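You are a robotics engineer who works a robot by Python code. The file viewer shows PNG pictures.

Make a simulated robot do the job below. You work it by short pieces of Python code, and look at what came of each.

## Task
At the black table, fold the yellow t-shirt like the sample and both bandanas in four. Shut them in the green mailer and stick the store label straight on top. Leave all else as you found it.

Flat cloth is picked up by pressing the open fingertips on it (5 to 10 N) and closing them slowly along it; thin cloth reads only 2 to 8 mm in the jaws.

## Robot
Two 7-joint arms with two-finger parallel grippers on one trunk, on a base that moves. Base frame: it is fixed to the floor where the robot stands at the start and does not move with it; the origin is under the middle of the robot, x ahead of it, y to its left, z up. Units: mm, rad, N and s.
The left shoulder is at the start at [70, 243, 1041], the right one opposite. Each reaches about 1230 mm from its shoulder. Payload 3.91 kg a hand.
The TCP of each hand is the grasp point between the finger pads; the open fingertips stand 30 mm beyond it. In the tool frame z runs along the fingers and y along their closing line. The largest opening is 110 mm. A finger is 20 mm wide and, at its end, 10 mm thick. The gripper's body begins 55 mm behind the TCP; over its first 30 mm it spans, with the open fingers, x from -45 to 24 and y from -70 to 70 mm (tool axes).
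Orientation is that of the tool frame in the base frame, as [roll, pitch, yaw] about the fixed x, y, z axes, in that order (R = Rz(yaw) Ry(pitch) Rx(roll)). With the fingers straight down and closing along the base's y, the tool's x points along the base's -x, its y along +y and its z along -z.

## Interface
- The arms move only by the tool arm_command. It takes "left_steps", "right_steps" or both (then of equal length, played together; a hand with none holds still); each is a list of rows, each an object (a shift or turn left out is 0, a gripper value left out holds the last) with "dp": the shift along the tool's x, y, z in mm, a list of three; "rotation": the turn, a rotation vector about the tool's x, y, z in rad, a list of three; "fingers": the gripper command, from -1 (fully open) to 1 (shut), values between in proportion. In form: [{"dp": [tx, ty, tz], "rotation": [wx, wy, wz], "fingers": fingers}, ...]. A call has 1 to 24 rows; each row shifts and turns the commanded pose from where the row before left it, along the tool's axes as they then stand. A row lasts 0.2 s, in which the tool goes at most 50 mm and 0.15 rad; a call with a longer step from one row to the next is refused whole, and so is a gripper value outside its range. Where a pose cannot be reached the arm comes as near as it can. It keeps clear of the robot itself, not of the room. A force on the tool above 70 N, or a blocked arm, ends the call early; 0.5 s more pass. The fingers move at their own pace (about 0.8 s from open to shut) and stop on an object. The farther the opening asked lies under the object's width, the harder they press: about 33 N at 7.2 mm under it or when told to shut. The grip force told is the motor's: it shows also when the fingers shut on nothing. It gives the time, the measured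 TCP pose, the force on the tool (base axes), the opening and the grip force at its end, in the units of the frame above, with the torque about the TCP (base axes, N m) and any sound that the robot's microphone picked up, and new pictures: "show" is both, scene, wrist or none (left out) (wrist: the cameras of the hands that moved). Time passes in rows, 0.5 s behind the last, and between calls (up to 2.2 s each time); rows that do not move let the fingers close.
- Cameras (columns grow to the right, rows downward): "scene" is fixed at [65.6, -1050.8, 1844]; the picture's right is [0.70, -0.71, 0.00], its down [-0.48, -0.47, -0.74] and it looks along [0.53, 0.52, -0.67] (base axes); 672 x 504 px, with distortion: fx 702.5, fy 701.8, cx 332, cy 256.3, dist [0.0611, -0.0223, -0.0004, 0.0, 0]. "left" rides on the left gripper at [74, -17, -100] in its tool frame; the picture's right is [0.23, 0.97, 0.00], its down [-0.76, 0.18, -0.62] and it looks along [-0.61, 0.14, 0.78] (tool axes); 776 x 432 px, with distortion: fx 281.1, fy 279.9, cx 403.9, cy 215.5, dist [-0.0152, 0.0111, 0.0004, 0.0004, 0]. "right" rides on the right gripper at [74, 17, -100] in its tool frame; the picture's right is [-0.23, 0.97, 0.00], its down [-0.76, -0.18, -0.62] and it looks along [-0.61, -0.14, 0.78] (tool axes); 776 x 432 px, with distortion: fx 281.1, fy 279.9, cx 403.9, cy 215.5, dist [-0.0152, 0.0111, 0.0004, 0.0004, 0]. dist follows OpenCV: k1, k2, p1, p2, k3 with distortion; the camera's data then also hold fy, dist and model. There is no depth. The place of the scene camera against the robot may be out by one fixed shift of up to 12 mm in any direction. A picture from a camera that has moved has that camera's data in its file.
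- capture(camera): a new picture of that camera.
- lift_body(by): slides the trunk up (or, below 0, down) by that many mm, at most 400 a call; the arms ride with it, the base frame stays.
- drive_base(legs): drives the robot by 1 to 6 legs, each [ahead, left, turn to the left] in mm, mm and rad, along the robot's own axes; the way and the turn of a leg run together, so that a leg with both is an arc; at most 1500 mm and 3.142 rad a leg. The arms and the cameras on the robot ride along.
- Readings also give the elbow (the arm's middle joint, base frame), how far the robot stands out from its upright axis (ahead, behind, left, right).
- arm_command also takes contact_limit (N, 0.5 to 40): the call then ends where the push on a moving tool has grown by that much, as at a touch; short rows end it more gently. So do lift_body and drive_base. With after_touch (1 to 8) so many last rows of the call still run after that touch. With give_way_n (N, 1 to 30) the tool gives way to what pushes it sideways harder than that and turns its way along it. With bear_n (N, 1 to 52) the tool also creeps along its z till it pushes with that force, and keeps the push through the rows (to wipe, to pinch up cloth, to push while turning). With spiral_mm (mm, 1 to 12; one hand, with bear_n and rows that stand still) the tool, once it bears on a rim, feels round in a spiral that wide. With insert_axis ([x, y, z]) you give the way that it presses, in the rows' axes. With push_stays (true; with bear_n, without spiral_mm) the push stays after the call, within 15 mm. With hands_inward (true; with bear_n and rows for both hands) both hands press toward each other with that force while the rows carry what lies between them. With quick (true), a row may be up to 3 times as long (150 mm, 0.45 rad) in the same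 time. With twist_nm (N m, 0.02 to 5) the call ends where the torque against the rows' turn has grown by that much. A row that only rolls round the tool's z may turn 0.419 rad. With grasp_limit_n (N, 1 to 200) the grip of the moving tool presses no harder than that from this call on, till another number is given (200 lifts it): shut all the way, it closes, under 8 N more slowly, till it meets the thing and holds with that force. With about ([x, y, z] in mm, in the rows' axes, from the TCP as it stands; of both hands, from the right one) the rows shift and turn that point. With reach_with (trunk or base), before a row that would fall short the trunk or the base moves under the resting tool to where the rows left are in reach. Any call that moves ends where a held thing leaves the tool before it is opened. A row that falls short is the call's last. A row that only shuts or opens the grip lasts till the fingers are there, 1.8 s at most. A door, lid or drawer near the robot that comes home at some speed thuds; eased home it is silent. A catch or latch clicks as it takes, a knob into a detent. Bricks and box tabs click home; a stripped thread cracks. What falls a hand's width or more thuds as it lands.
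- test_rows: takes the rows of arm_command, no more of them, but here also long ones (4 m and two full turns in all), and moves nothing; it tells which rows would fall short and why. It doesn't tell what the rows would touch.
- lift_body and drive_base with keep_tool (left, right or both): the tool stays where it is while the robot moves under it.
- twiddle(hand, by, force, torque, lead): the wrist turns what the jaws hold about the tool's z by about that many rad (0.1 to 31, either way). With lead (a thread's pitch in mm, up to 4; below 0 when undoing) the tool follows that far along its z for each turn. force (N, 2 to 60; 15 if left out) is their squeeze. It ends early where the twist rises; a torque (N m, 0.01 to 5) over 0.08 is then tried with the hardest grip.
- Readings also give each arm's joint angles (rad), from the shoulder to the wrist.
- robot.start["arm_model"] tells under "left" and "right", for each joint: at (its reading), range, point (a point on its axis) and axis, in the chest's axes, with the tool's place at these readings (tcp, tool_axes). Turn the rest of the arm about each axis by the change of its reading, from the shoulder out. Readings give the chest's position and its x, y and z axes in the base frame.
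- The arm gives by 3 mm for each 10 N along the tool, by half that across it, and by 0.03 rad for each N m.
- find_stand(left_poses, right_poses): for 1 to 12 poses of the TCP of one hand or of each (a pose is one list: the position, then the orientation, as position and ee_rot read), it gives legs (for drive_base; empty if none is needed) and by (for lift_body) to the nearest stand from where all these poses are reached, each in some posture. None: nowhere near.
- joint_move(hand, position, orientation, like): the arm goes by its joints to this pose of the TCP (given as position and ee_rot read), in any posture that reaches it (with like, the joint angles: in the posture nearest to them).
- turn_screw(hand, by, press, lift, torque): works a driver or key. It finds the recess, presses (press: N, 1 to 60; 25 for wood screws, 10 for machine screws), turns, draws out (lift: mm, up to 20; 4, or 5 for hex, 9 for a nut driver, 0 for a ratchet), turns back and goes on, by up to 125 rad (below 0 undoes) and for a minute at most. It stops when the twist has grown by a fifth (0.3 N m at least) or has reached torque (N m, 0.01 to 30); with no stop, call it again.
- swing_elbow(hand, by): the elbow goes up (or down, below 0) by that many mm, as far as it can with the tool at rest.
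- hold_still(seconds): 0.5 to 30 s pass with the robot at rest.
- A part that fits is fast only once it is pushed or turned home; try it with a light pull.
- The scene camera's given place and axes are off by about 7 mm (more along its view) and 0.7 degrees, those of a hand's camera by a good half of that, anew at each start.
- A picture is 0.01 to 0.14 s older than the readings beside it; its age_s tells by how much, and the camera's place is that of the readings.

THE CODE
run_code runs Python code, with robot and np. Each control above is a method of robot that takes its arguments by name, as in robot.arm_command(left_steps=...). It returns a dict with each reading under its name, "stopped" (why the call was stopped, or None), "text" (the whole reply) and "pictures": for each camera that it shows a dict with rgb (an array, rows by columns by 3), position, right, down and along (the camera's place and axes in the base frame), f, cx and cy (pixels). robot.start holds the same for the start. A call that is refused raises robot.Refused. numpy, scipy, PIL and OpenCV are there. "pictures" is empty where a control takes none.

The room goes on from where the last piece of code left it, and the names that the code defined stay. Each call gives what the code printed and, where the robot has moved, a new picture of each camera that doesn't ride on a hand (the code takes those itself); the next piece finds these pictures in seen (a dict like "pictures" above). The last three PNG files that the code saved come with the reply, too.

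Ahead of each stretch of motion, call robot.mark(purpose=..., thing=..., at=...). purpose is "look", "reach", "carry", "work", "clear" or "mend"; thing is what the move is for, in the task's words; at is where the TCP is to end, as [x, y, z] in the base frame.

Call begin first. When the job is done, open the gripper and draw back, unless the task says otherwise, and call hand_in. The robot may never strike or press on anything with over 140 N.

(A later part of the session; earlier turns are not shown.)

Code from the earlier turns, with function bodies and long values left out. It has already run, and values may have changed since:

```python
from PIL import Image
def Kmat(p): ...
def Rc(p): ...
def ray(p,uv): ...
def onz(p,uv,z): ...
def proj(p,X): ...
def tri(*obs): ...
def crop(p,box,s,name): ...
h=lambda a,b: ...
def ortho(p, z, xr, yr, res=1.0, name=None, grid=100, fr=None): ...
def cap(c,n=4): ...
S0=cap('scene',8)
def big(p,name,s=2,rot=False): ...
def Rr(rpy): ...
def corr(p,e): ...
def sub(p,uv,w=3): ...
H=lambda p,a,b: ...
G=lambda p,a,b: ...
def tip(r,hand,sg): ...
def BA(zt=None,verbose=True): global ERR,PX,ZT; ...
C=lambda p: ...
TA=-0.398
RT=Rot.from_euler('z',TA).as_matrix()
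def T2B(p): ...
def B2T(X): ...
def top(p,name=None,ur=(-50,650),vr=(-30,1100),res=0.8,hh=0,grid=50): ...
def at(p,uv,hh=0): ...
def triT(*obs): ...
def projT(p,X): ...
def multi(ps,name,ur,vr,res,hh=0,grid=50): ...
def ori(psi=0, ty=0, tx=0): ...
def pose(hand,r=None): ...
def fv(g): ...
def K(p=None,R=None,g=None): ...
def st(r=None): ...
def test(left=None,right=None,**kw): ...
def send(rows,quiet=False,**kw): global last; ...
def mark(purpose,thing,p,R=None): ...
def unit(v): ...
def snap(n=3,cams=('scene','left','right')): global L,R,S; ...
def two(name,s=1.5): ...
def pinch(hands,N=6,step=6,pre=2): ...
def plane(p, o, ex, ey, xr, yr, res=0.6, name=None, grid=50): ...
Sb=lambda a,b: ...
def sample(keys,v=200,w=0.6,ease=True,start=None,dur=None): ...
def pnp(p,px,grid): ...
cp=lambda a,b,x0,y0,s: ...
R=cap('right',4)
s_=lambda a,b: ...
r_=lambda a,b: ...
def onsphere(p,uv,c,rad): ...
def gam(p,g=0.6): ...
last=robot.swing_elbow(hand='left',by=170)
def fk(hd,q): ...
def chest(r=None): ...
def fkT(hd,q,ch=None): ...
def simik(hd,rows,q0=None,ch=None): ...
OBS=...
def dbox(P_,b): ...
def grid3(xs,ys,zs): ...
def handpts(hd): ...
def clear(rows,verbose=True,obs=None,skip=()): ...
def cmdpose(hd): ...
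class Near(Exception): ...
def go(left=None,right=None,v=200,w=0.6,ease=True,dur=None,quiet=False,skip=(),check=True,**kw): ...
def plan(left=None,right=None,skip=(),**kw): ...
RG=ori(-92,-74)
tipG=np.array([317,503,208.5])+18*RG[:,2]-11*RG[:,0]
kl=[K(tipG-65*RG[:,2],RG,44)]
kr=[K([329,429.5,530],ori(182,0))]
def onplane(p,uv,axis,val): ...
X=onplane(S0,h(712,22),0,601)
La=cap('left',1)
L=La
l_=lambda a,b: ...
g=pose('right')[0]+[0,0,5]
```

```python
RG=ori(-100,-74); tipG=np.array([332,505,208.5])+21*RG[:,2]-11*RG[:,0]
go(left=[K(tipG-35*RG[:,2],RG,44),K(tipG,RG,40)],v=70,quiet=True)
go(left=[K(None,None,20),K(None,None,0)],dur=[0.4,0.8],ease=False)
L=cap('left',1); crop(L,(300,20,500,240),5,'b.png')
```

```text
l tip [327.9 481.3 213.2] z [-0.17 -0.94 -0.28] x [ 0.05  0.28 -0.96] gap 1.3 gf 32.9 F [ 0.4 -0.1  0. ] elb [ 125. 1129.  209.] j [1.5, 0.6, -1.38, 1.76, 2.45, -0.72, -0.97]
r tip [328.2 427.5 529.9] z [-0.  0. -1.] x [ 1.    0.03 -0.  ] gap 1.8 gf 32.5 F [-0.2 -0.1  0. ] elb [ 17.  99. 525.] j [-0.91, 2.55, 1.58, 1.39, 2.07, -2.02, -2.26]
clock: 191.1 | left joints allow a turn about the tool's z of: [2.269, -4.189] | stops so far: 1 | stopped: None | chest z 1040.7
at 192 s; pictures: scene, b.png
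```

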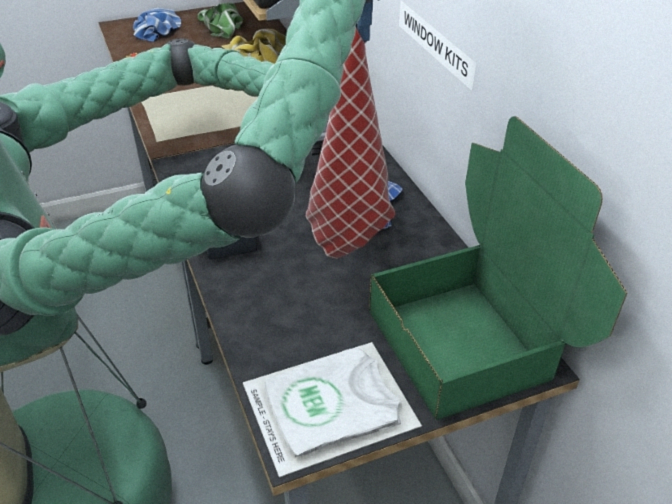

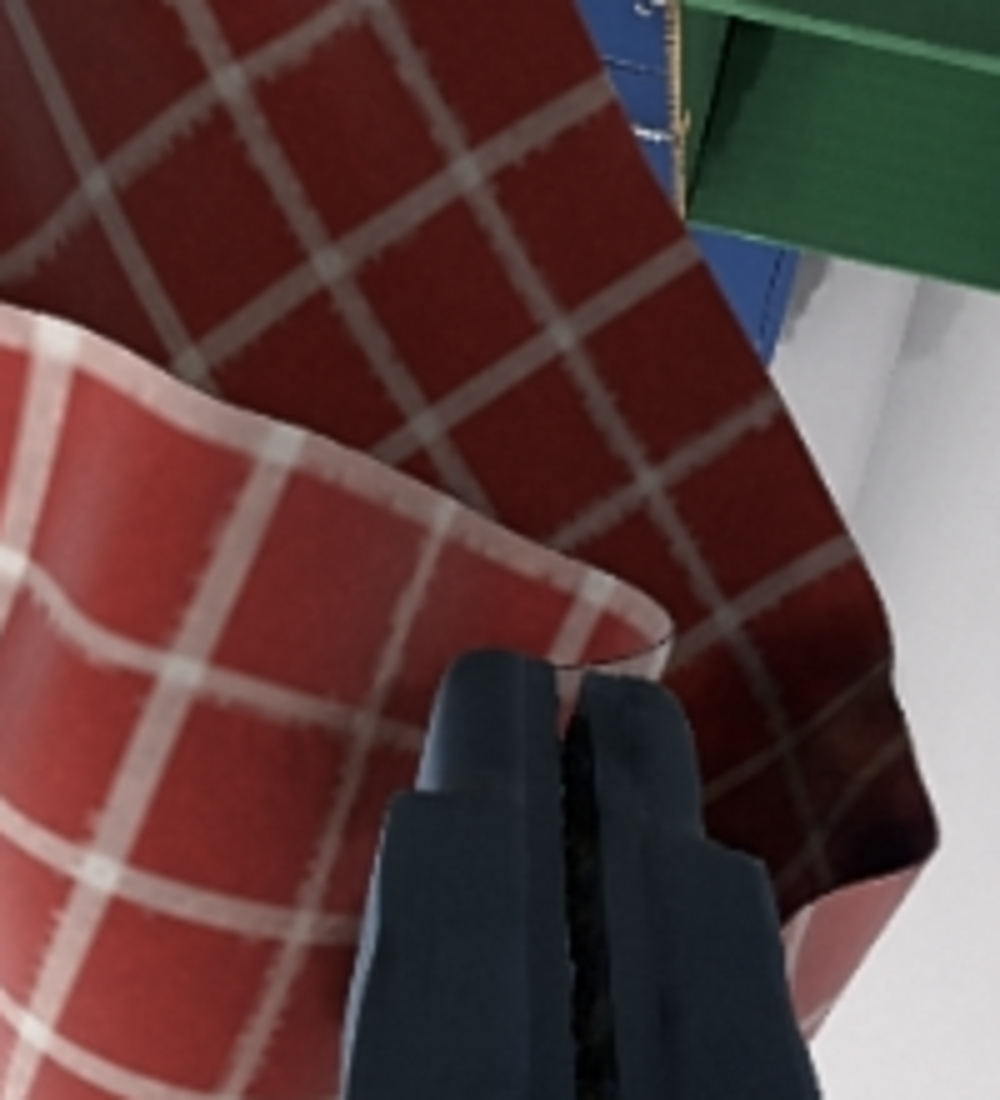

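```python
def drive_to(u,v,turn=0.,**kw):
    global last
    x,y,hd_=last['robot x, y, heading']; tgt=T2B([u,v,0])[:2]; d=tgt-np.array([x,y]); a=hd_+turn/2
    leg=np.array([np.cos(a)*d[0]+np.sin(a)*d[1],-np.sin(a)*d[0]+np.cos(a)*d[1]])
    last=robot.drive_base(legs=[[float(leg[0]),float(leg[1]),float(turn)]],**kw); x,y,hd_=last['robot x, y, heading']; print('base',B2T([x,y,0])[:2].round(),round(hd_-TA,3)); st()
mark('mend','red bandana',[128,470,420],ori(180,60))
drive_to(-512,485)
kl=[K([310,430,290],ori(-125,-50)),K([400,480,390],ori(-160,-15)),K([432,490,410],ori(-180,0))]
kr=[K([200,350,500],ori(182,20)),K([145,440,440],ori(180,48)),K([128,490,410],ori(180,62))]
ok=plan(left=kl,right=kr,v=130,w=0.55)
```

```text
base [-508.  481.] -0.011
l tip [242.1 351.2 211.2] z [-0.17 -0.95 -0.28] x [ 0.05  0.27 -0.96] gap 1.3 gf 33.4 F [0.7 0.1 0. ] elb [ 35. 996. 207.] j [1.49, 0.6, -1.38, 1.76, 2.46, -0.72, -0.98]
r tip [243.2 298.9 528.2] z [-0.01  0.   -1.  ] x [ 1.    0.03 -0.01] gap 1.8 gf 33.0 F [-0.2  0.5 -0.1] elb [-70. -31. 525.] j [-0.92, 2.56, 1.58, 1.39, 2.07, -2.02, -2.27]
clock: 193.4 | stops so far: 1 | stopped: None | chest z 1040.6
near: {} end q/elbow/min elbow h: {'left': ([2.02, 0.18, -1.56, 0.88, 1.86, -1.9, -2.38], [59.0, 785.0, 466.0], 213), 'right': ([-0.69, 2.57, 1.34, 2.25, 1.24, -1.44, -1.37], [-130.0, -21.0, 598.0], 523)}
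19 rows: right hand would fall short: row 18, 19 (row 18: joint 2 at its end (1 is at the shoulder); short by 13.0 mm and 0.052 rad; another posture of the arm reaches the last pose; with reach_with the robot looks for a place from which the rows are in reach)
at 194 s; pictures: scene
```

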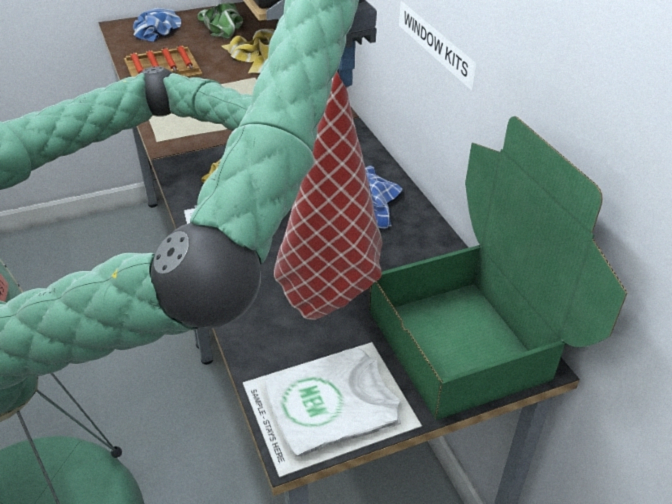

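```python
class Lane:
    def __init__(s,O,deg,span): s.O=np.array(O,float); s.deg=deg; a=np.radians(deg); s.a=np.array([np.cos(a),np.sin(a)]); s.n=np.array([-np.sin(a),np.cos(a)]); s.span=span
    def p(s,t,n,hh): return np.r_[s.O+s.a*t+s.n*n,hh]
    def inv(s,X): d=np.array(X[:2])-s.O; return np.round([d@s.a,d@s.n],1)
ln=Lane([90,446],14,315)
RR=ori(194,64); RL=ori(-166,12)
kl=[K([310,430,290],ori(-125,-50)),K([385,490,385],ori(-155,-12)),K(ln.p(305,10,400),RL)]
kr=[K([195,340,500],ori(186,20)),K([120,410,440],ori(192,50)),K(ln.p(0,10,400),RR)]
path=[(25,345),(-10,325),(-185,150),(-160,125),(-25,24)]
ok=plan(left=kl+[K(ln.p(320,n,hh)) for n,hh in path],right=kr+[K(ln.p(0,n,hh)) for n,hh in path],v=130,w=0.55)
```

```text
near: {} end q/elbow/min elbow h: {'left': ([1.73, 0.4, -1.78, 1.47, 1.52, -1.38, -1.8], [80.0, 900.0, 309.0], 213), 'right': ([-1.15, 2.57, 0.82, 2.51, 0.18, -1.39, -1.02], [0.0, -31.0, 404.0], 337)}
40 rows: right hand would fall short: row 12, 13, 14, 15, 16, 17, 18, 19, 20 (row 12: joint 4 at its end (1 is at the shoulder); short by 6.0 mm and 0.0 rad; the last pose is in reach with the trunk moved by 50.0 mm; with reach_with the robot looks for a place from which the rows are in reach)
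at 198 s; pictures: scene
```

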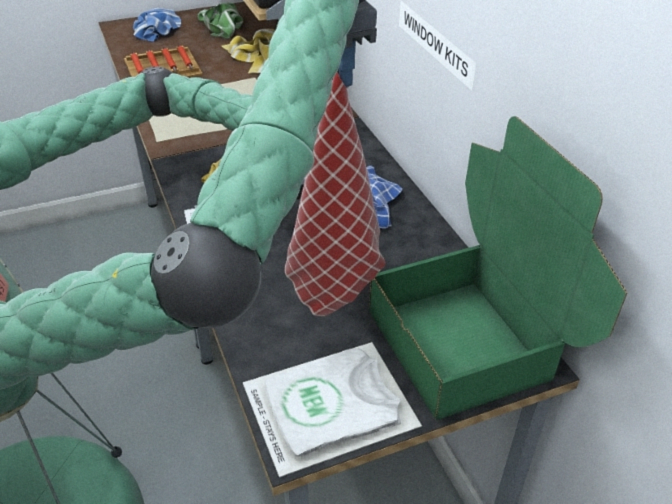

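```python
for O,tl in [([110,450],52),([112,450],46)]:
    ln=Lane(O,14,315); RR=ori(194,tl)
    kl=[K([310,430,290],ori(-125,-50)),K([395,490,385],ori(-155,-12)),K(ln.p(305,5,395),RL)]
    kr=[K([205,340,500],ori(186,15)),K([140,410,440],ori(192,40)),K(ln.p(0,5,395),RR)]
    ok=plan(left=kl+[K(ln.p(320,n,hh)) for n,hh in path],right=kr+[K(ln.p(0,n,hh)) for n,hh in path],v=130,w=0.55)
    if ok: break
```

```text
near: {('left', 'hand', 'flaps'): (17, 31)} end q/elbow/min elbow h: {'left': ([1.73, 0.38, -1.78, 1.42, 1.53, -1.38, -1.85], [83.0, 892.0, 307.0], 213), 'right': ([-1.15, 2.52, 0.94, 2.48, 0.49, -1.24, -1.2], [-12.0, -51.0, 403.0], 334)}
40 rows: every row is in reach
at 199 s; pictures: scene
```

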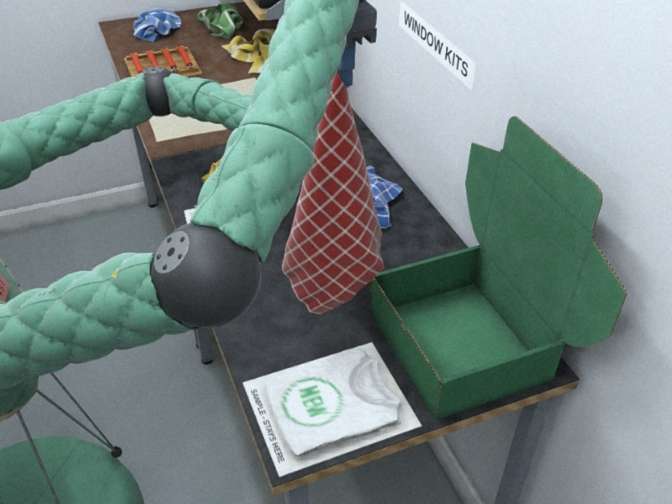

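```python
mark('work','red bandana, spread',ln.p(0,5,395),RR)
go(left=kl,right=kr,v=130,w=0.55); robot.hold_still(seconds=1)
snap(1); S=cap('scene',2); two('a.png',1.3); _=plane(S,ln.p(0,5,0),[*ln.a,0],[0,0,1],(-80,400),(-10,450),0.5,'b.png')
```

```text
l tip [402.2 526.4 397.2] z [ 0.2   0.05 -0.98] x [0.95 0.24 0.21] gap 1.3 gf 33.1 F [-0.1  0.3 -0.4] elb [ 22. 876. 490.] j [2.09, 0.36, -1.67, 1.23, 1.8, -1.71, -2.03]
r tip [106. 452. 396.] z [ 0.76  0.19 -0.61] x [0.6  0.15 0.79] gap 1.8 gf 33.5 F [-0.3 -0.8 -0.8] elb [-150.  -84.  559.] j [-0.73, 2.44, 1.4, 2.29, 1.4, -1.24, -1.71]
clock: 204.1 | left joints allow a turn about the tool's z of: [0.873, -5.236] | right joints allow a turn about the tool's z of: [4.712, -1.222] | stops so far: 1 | stopped: None | chest z 1040.8
!! off left 4.1
!! off right 4.1
at 206 s; pictures: scene, a.png, b.png
```

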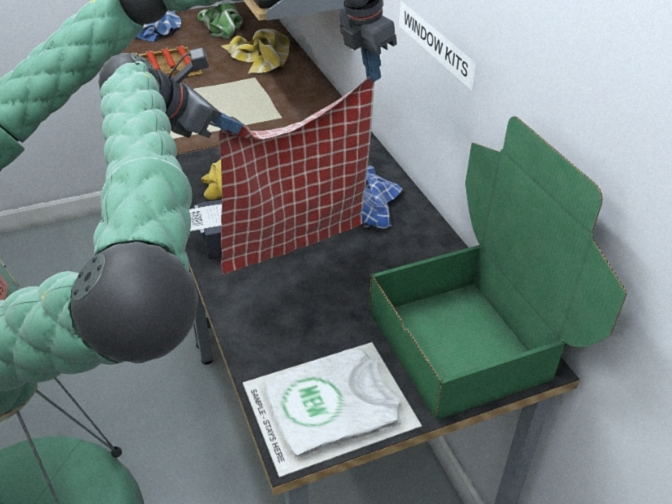

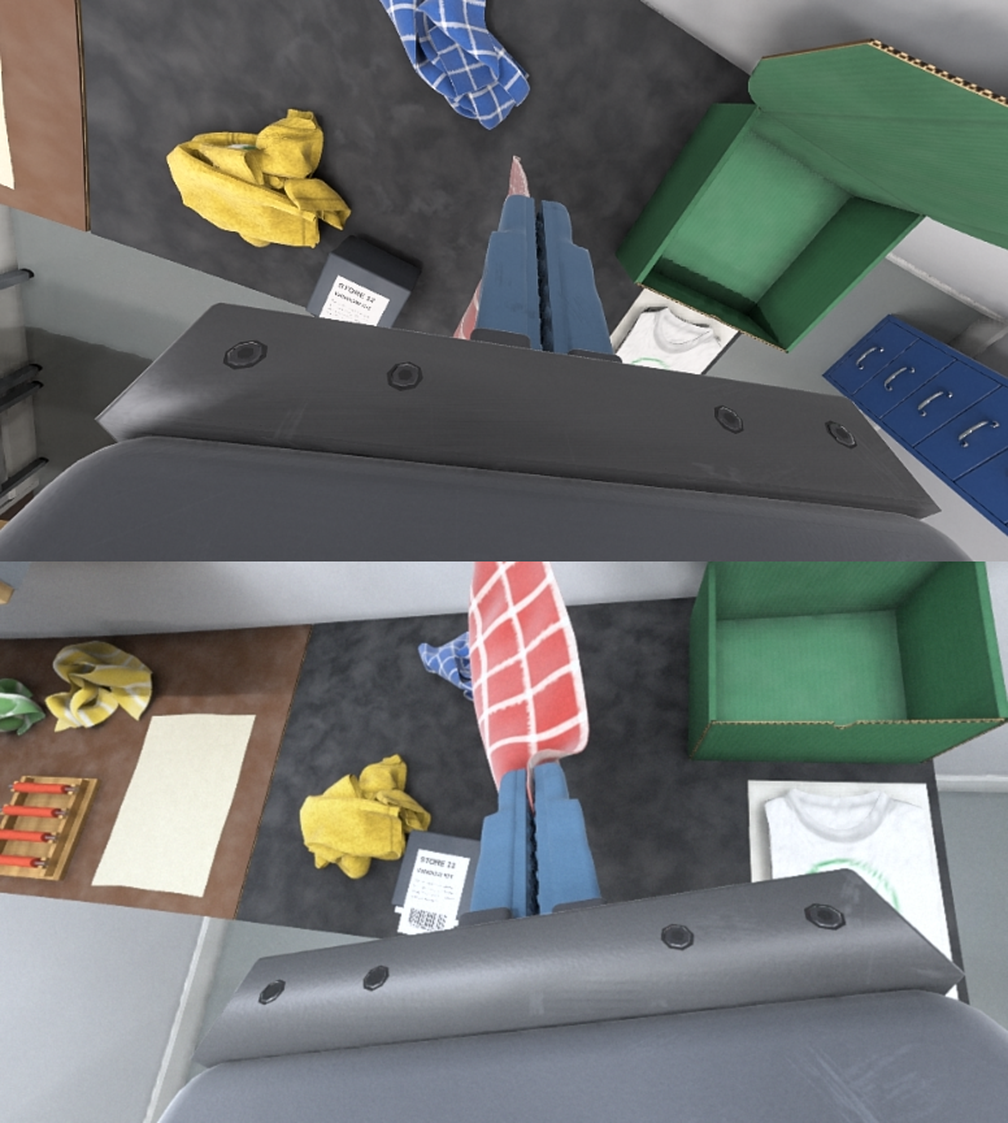

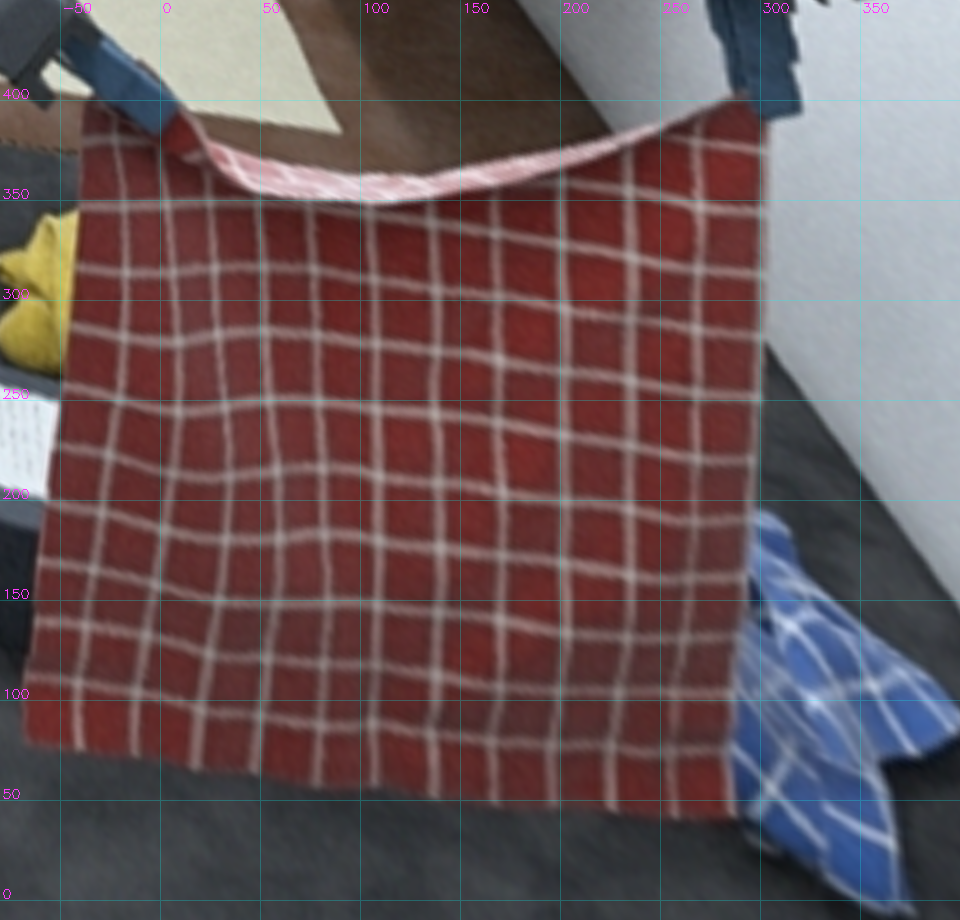

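```python
pl=[(38,368,26),(-5,340,26),(-176,165,24),(-160,138,18),(-70,55,6)]
kl=[K(ln.p(306,n,hh)) for n,hh,d in pl]; kr=[K(ln.p(0,n,hh-d)) for n,hh,d in pl]
if plan(left=kl,right=kr,v=[80,80,130,80,120]):
    mark('work','red bandana, first fold',ln.p(0,-70,49),RR)
    go(left=kl,right=kr,v=[80,80,130,80,120])
    snap(2); two('a.png',1.3)
    def lview(ps,name,ln,tr,nr,res=0.55,hh=1):
        Image.fromarray(np.hstack([ortho(C(p),ZT+hh,tr,nr,res,None,50,(T2B([*ln.O,0])[:2],TA+np.radians(ln.deg))) for p in ps])).save(name)
    lview([L,R,S],'b.png',ln,(-90,370),(-220,70))
```

```text
near: {} end q/elbow/min elbow h: {'left': ([1.79, 0.31, -1.83, 1.37, 1.6, -1.37, -1.83], [86.0, 853.0, 339.0], 339), 'right': ([-1.15, 2.36, 0.99, 2.49, 0.53, -1.18, -1.36], [-62.0, -119.0, 386.0], 360)}
25 rows: every row is in reach
l tip [426.6 456.7  54.5] z [ 0.2   0.05 -0.98] x [0.95 0.24 0.21] gap 1.3 gf 32.6 F [ 0.1  0.2 -0.3] elb [ 83. 852. 344.] j [1.79, 0.31, -1.84, 1.37, 1.6, -1.36, -1.83]
r tip [127.7 382.8  48.5] z [ 0.76  0.19 -0.61] x [0.6  0.15 0.79] gap 1.8 gf 33.2 F [-0.3 -0.6 -0.7] elb [-62. -98. 429.] j [-1.05, 2.42, 0.88, 2.49, 0.52, -1.14, -1.26]
clock: 213.6 | left joints allow a turn about the tool's z of: [1.047, -4.887] | right joints allow a turn about the tool's z of: [4.363, -1.92] | stops so far: 1 | stopped: None | chest z 1041.0
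at 214 s; pictures: scene, a.png, b.png
```

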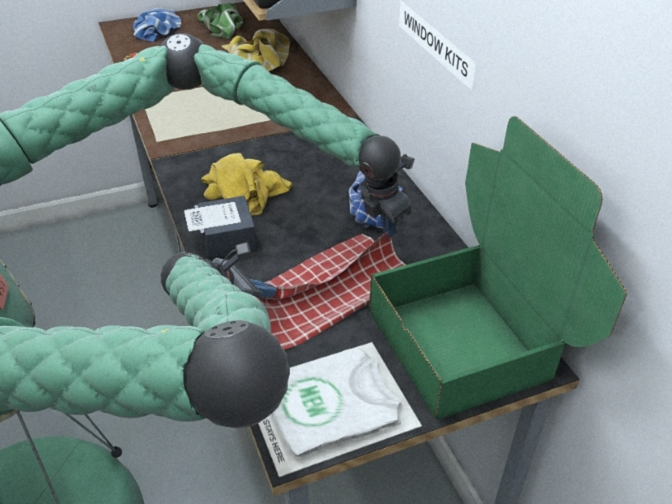

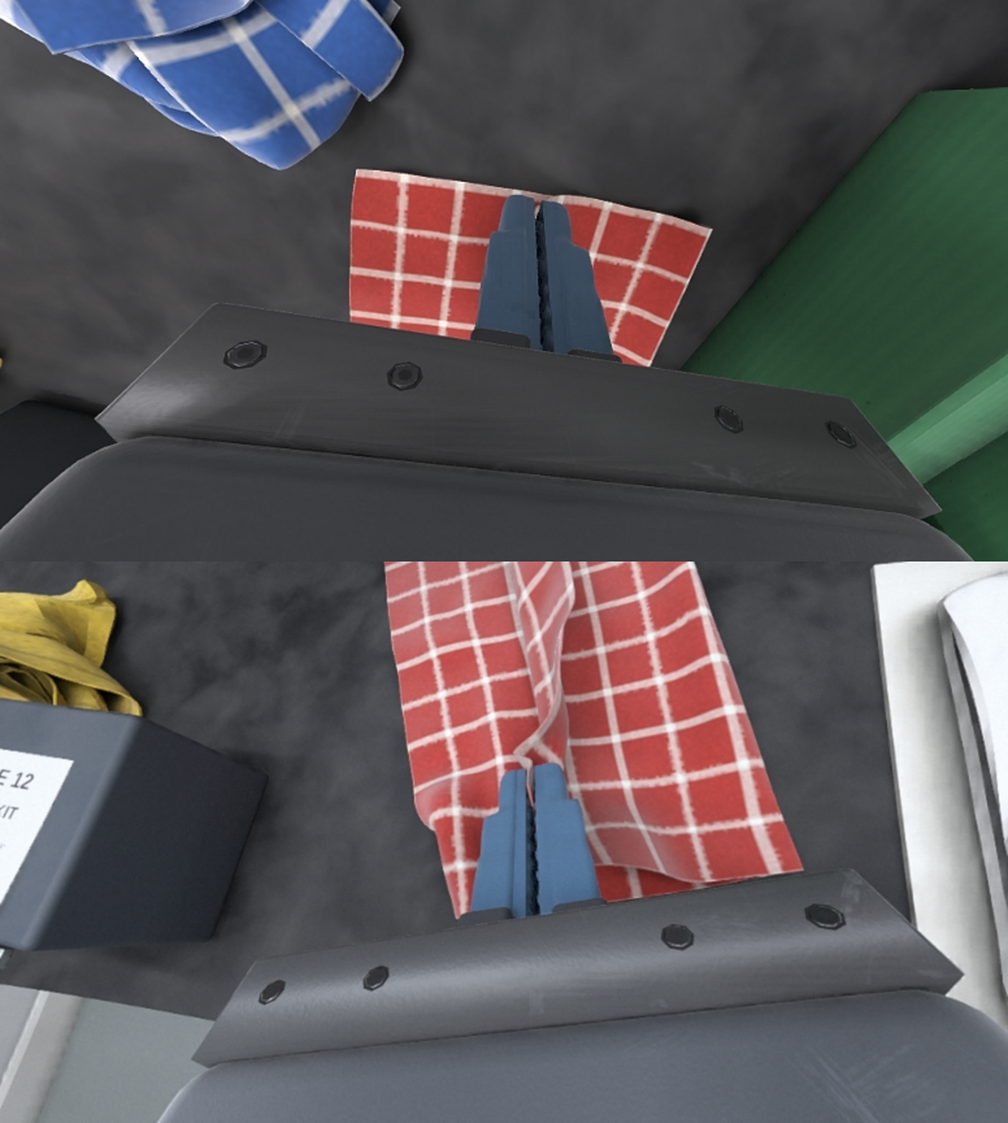

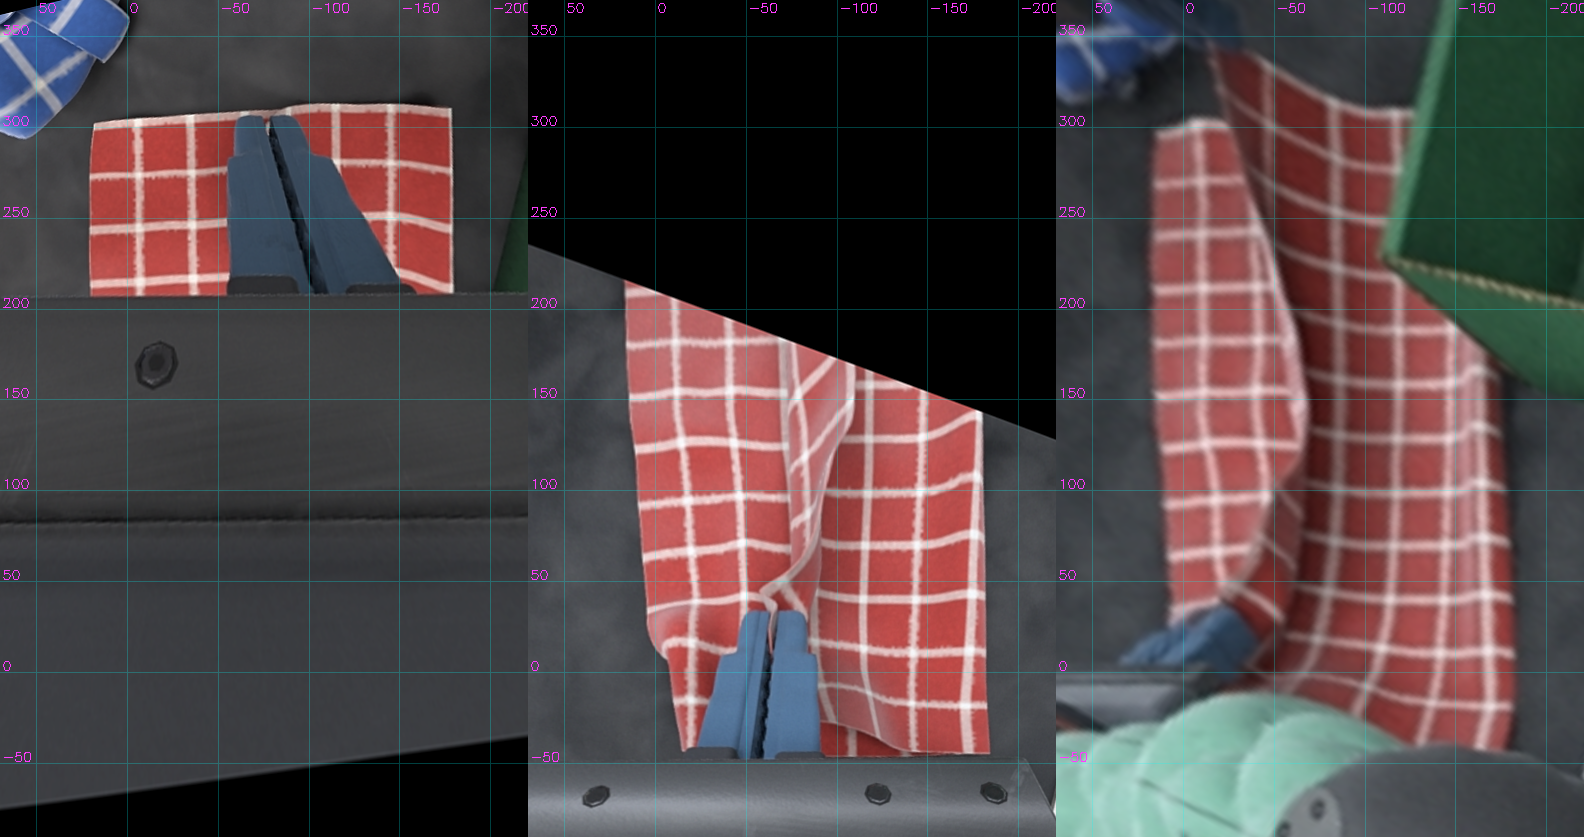

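```python
for tl in (70,64,58):
    kl=[K(ln.p(305,-35,32)),K(ln.p(304,-9,20))]; kr=[K(ln.p(0,-48,38),ori(194,(52+tl)/2)),K(ln.p(-1,-33,28),ori(194,tl))]
    if plan(left=kl,right=kr,v=60,w=0.4): break
else: raise Near('no')
print(tl); go(left=kl,right=kr,v=60,w=0.4)
snap(2); two('a.png',1.3); lview([L,R,S],'b.png',ln,(-90,370),(-220,70))
```

```text
near: {('right', 'hand', 'table'): (15, 7)} end q/elbow/min elbow h: {'left': ([1.78, 0.42, -1.87, 1.49, 1.56, -1.32, -1.81], [72.0, 909.0, 330.0], 330), 'right': ([-1.15, 2.57, 0.78, 2.51, 0.06, -1.43, -0.98], [-1.0, -35.0, 403.0], 402)}
7 rows: right hand would fall short: row 7 (row 7: joint 1, 2, 4 at its end (1 is at the shoulder); short by 5.0 mm and 0.035 rad; another posture of the arm reaches the last pose; with reach_with the robot looks for a place from which the rows are in reach)
near: {} end q/elbow/min elbow h: {'left': ([1.78, 0.42, -1.87, 1.49, 1.56, -1.32, -1.81], [72.0, 909.0, 330.0], 330), 'right': ([-1.15, 2.56, 0.83, 2.51, 0.2, -1.36, -1.04], [-3.0, -38.0, 404.0], 400)}
7 rows: every row is in reach
64
l tip [407.  514.8  19.8] z [ 0.2   0.05 -0.98] x [0.95 0.24 0.21] gap 1.3 gf 32.6 F [ 0.2  0.7 -0.2] elb [ 68. 907. 332.] j [1.78, 0.42, -1.87, 1.49, 1.56, -1.32, -1.81]
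r tip [116.8 418.2  27.7] z [ 0.87  0.22 -0.44] x [0.43 0.1  0.9 ] gap 1.8 gf 33.3 F [-0.8 -0.7  0. ] elb [ -8. -41. 402.] j [-1.15, 2.55, 0.83, 2.52, 0.2, -1.36, -1.04]
clock: 215.9 | left joints allow a turn about the tool's z of: [1.047, -4.712] | right joints allow a turn about the tool's z of: [4.014, -1.92] | stops so far: 1 | stopped: None | chest z 1039.6
at 216 s; pictures: scene, a.png, b.png
```

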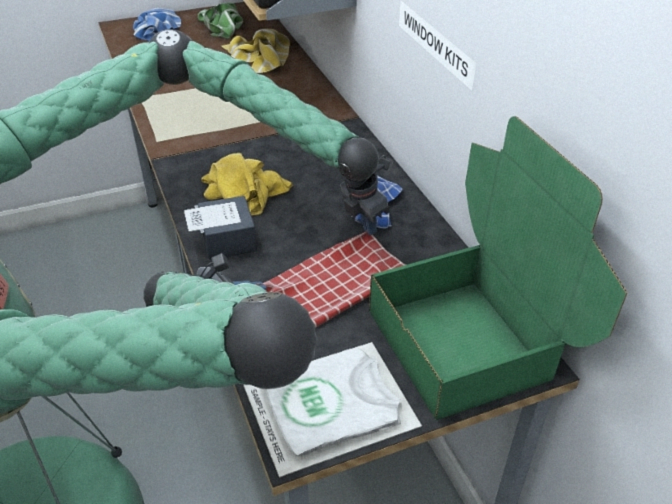

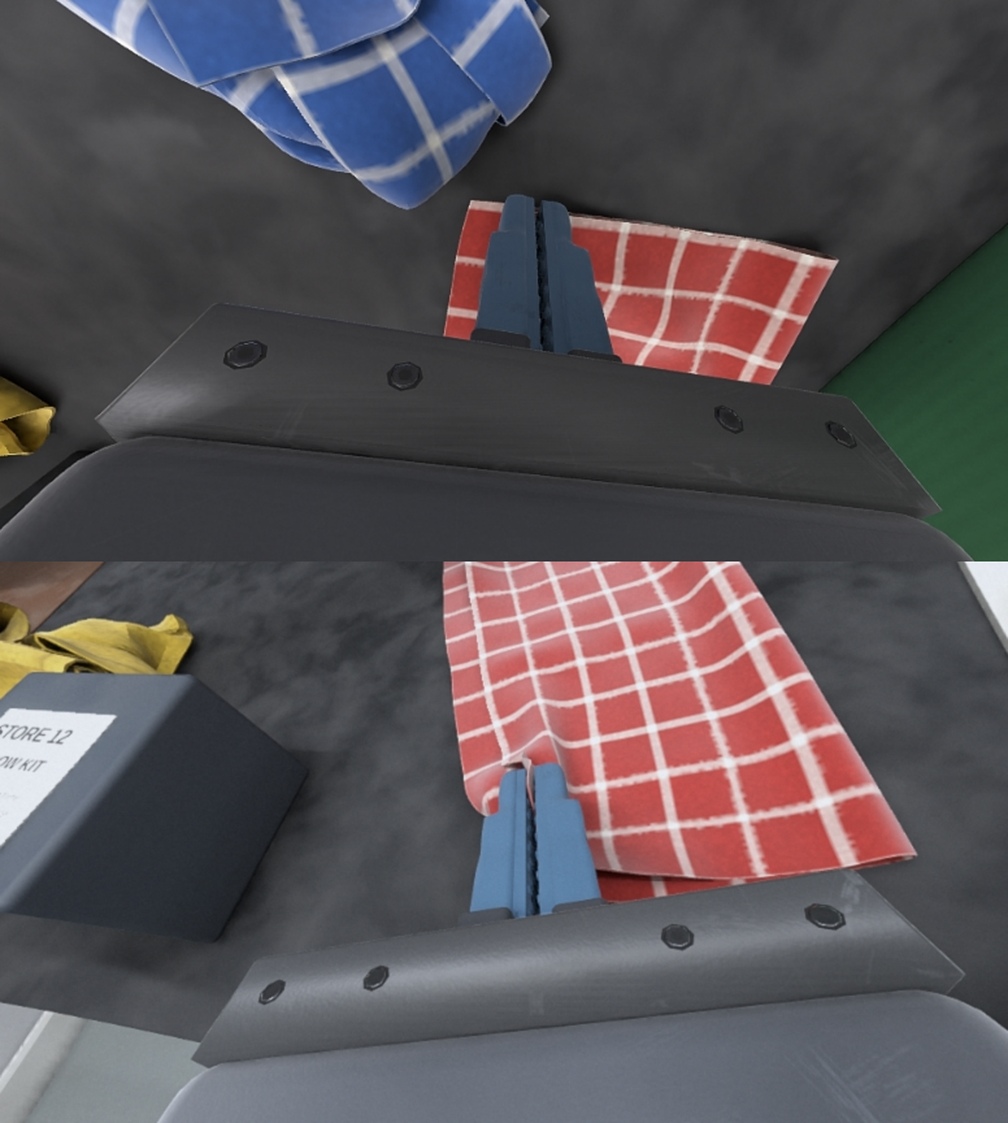

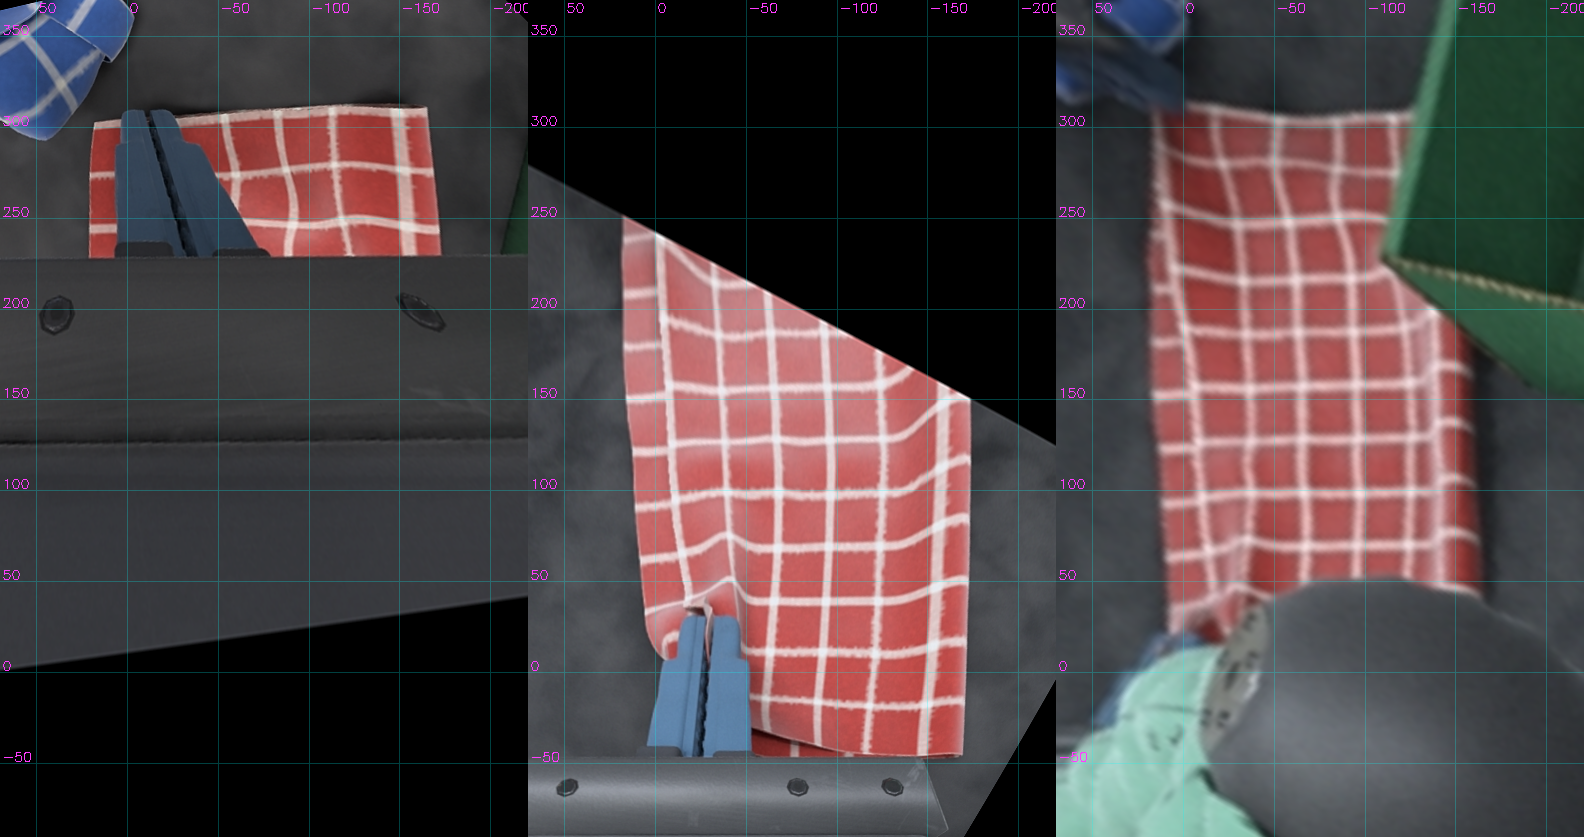

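```python
for tl,nn in ((56,-16),(50,-16),(46,-17)):
    kl=[K(ln.p(304,4,15))]; kr=[K(ln.p(0,nn,22),ori(194,tl))]
    if plan(left=kl,right=kr,v=40,w=0.3): break
else: raise Near('no')
go(left=kl,right=kr,v=40,w=0.3,quiet=True)
mark('clear','red bandana',ln.p(10,nn,70),ori(194,30))
go(left=[K(None,None,34),K(ln.p(304,6,60),None,50)],right=[K(None,None,40),K(ln.p(5,nn-6,75),ori(194,tl-14),56)],v=100,dur=[0.6,0])
snap(2); two('a.png',1.3); lview([L,R,S],'b.png',ln,(-90,370),(-220,70))
```

```text
near: {} end q/elbow/min elbow h: {'left': ([1.78, 0.44, -1.87, 1.51, 1.56, -1.31, -1.81], [68.0, 921.0, 327.0], 327), 'right': ([-1.15, 2.56, 0.91, 2.49, 0.4, -1.29, -1.12], [-1.0, -31.0, 406.0], 405)}
3 rows: every row is in reach
l tip [403.5 530.   60.2] z [ 0.2   0.05 -0.98] x [0.95 0.24 0.21] gap 50.4 gf 0.0 F [ 0.3  0.5 -0.2] elb [ 59. 923. 350.] j [1.82, 0.45, -1.84, 1.51, 1.59, -1.36, -1.83]
r tip [120.1 431.2  75.1] z [ 0.65  0.16 -0.74] x [0.72 0.18 0.67] gap 56.9 gf 0.0 F [-0.2 -0.8 -0.7] elb [-49. -44. 483.] j [-0.97, 2.54, 0.96, 2.43, 0.88, -1.08, -1.33]
clock: 221.3 | left joints allow a turn about the tool's z of: [1.047, -4.887] | right joints allow a turn about the tool's z of: [4.363, -1.571] | stops so far: 1 | stopped: None | chest z 1040.7
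at 221 s; pictures: scene, a.png, b.png
```

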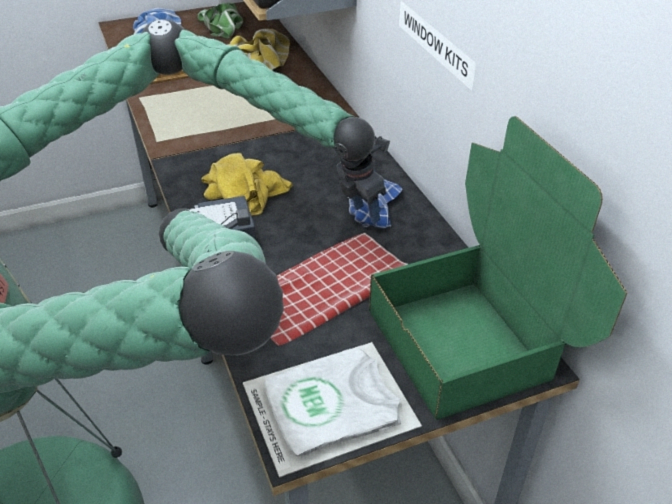

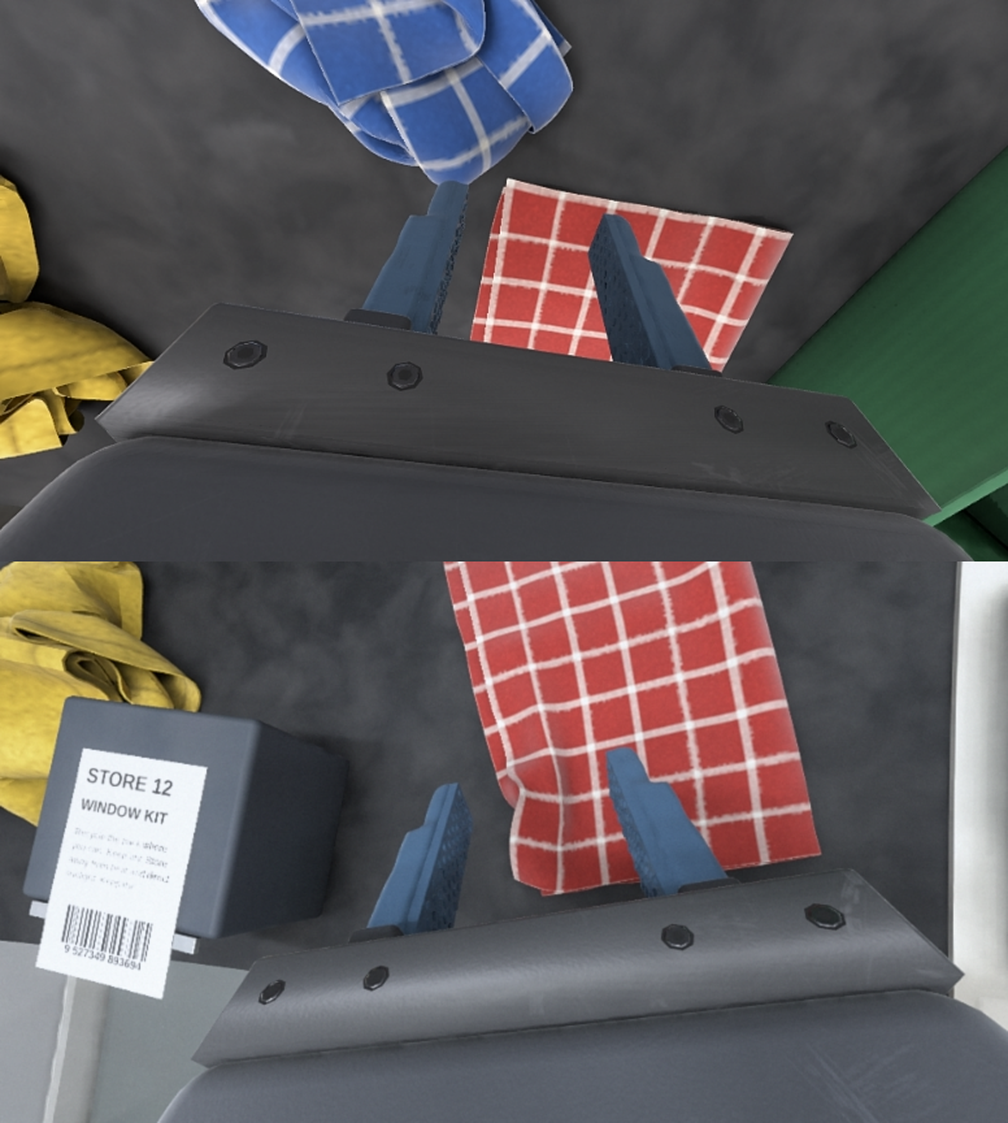

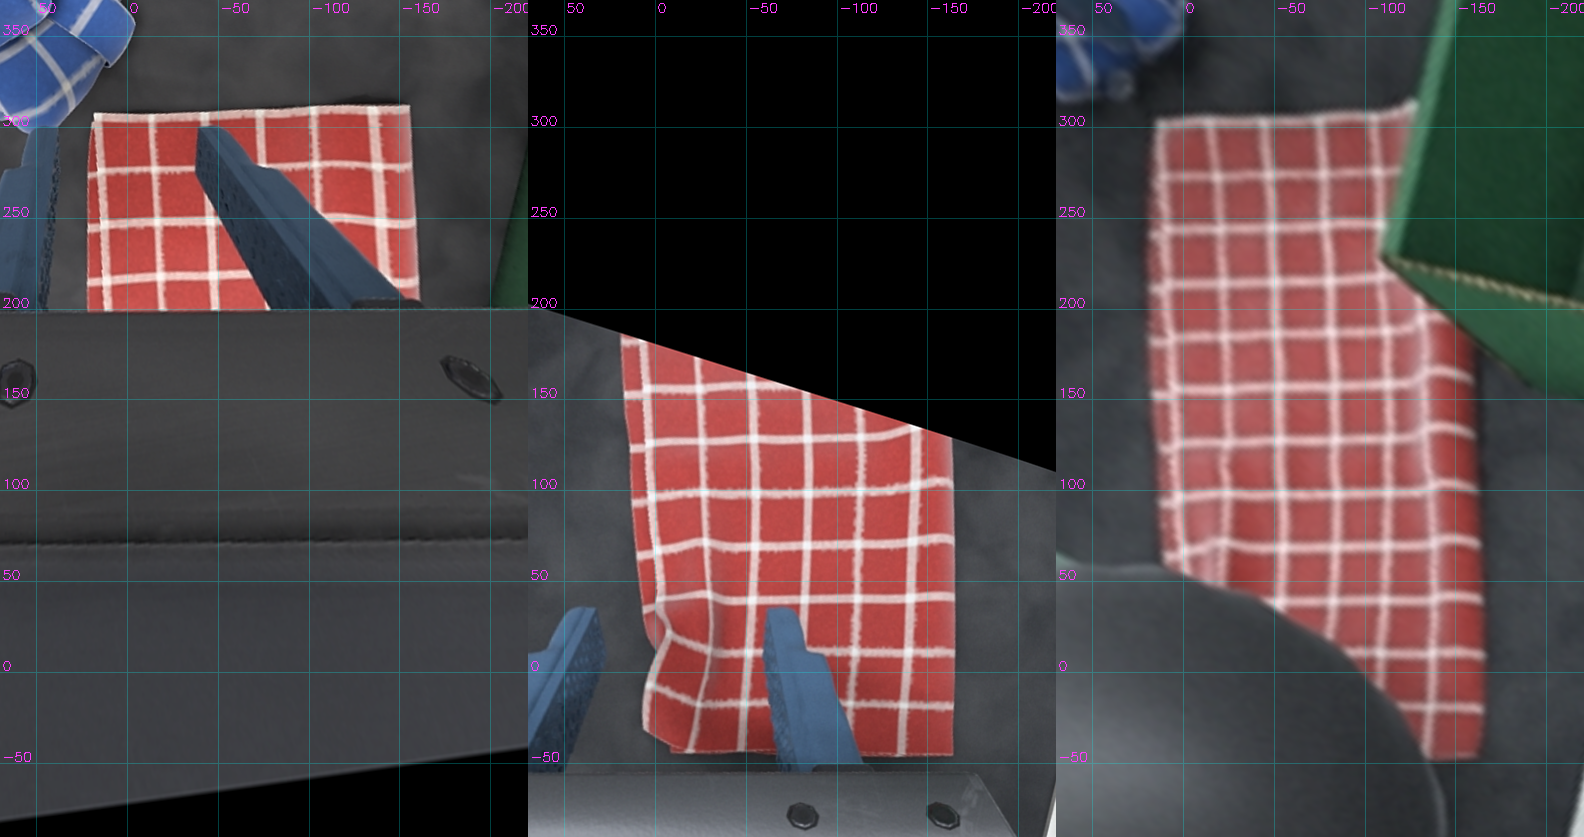

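```python
RL=ori(-76,-5); RR=ori(104,-5)
kl=[K(ln.p(200,10,85),ori(-115,2),80),K(ln.p(129,-14,30),RL,90),K(ln.p(129,-14,4))]
kr=[K(ln.p(65,-115,85),ori(145,18),80),K(ln.p(129,-140,30),RR,90),K(ln.p(129,-140,4))]
if plan(left=kl,right=kr,v=[170,170,80],w=0.72):
    mark('reach','red bandana, second fold',ln.p(129,-140,0))
    go(left=kl,right=kr,v=[170,170,80],w=0.72,quiet=True)
    pinch(['left','right'],N=8,pre=1,step=7)
    snap(2); two('a.png',1.5)
```

```text
near: {('right', 'hand', 'm_front'): (12, 15)} end q/elbow/min elbow h: {'left': ([1.81, 0.48, -1.88, 1.81, 1.73, -1.24, -0.04], [57.0, 940.0, 342.0], 342), 'right': ([-1.15, 2.52, 0.98, 1.8, 1.91, -1.13, -0.83], [-14.0, -51.0, 405.0], 405)}
15 rows: every row is in reach
l tip [238.5 466.4  -1. ] z [ 0.02 -0.09 -1.  ] x [-0.24  0.97 -0.09] gap 3.0 gf 32.4 F [ 1.2 -1.8  8.7] elb [ 52. 943. 341.] j [1.81, 0.49, -1.89, 1.81, 1.72, -1.23, -0.04]
r tip [268.6 345.7  -2.3] z [-0.02  0.08 -1.  ] x [ 0.24 -0.97 -0.08] gap 3.3 gf 11.5 F [-0.8  0.3  8.3] elb [-13. -47. 407.] j [-1.15, 2.53, 0.98, 1.79, 1.91, -1.12, -0.83]
clock: 233.3 | left joints allow a turn about the tool's z of: [2.967, -3.316] | right joints allow a turn about the tool's z of: [3.84, -2.094] | stops so far: 1 | stopped: None | chest z 1039.7
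at 233 s; pictures: scene, a.png
```

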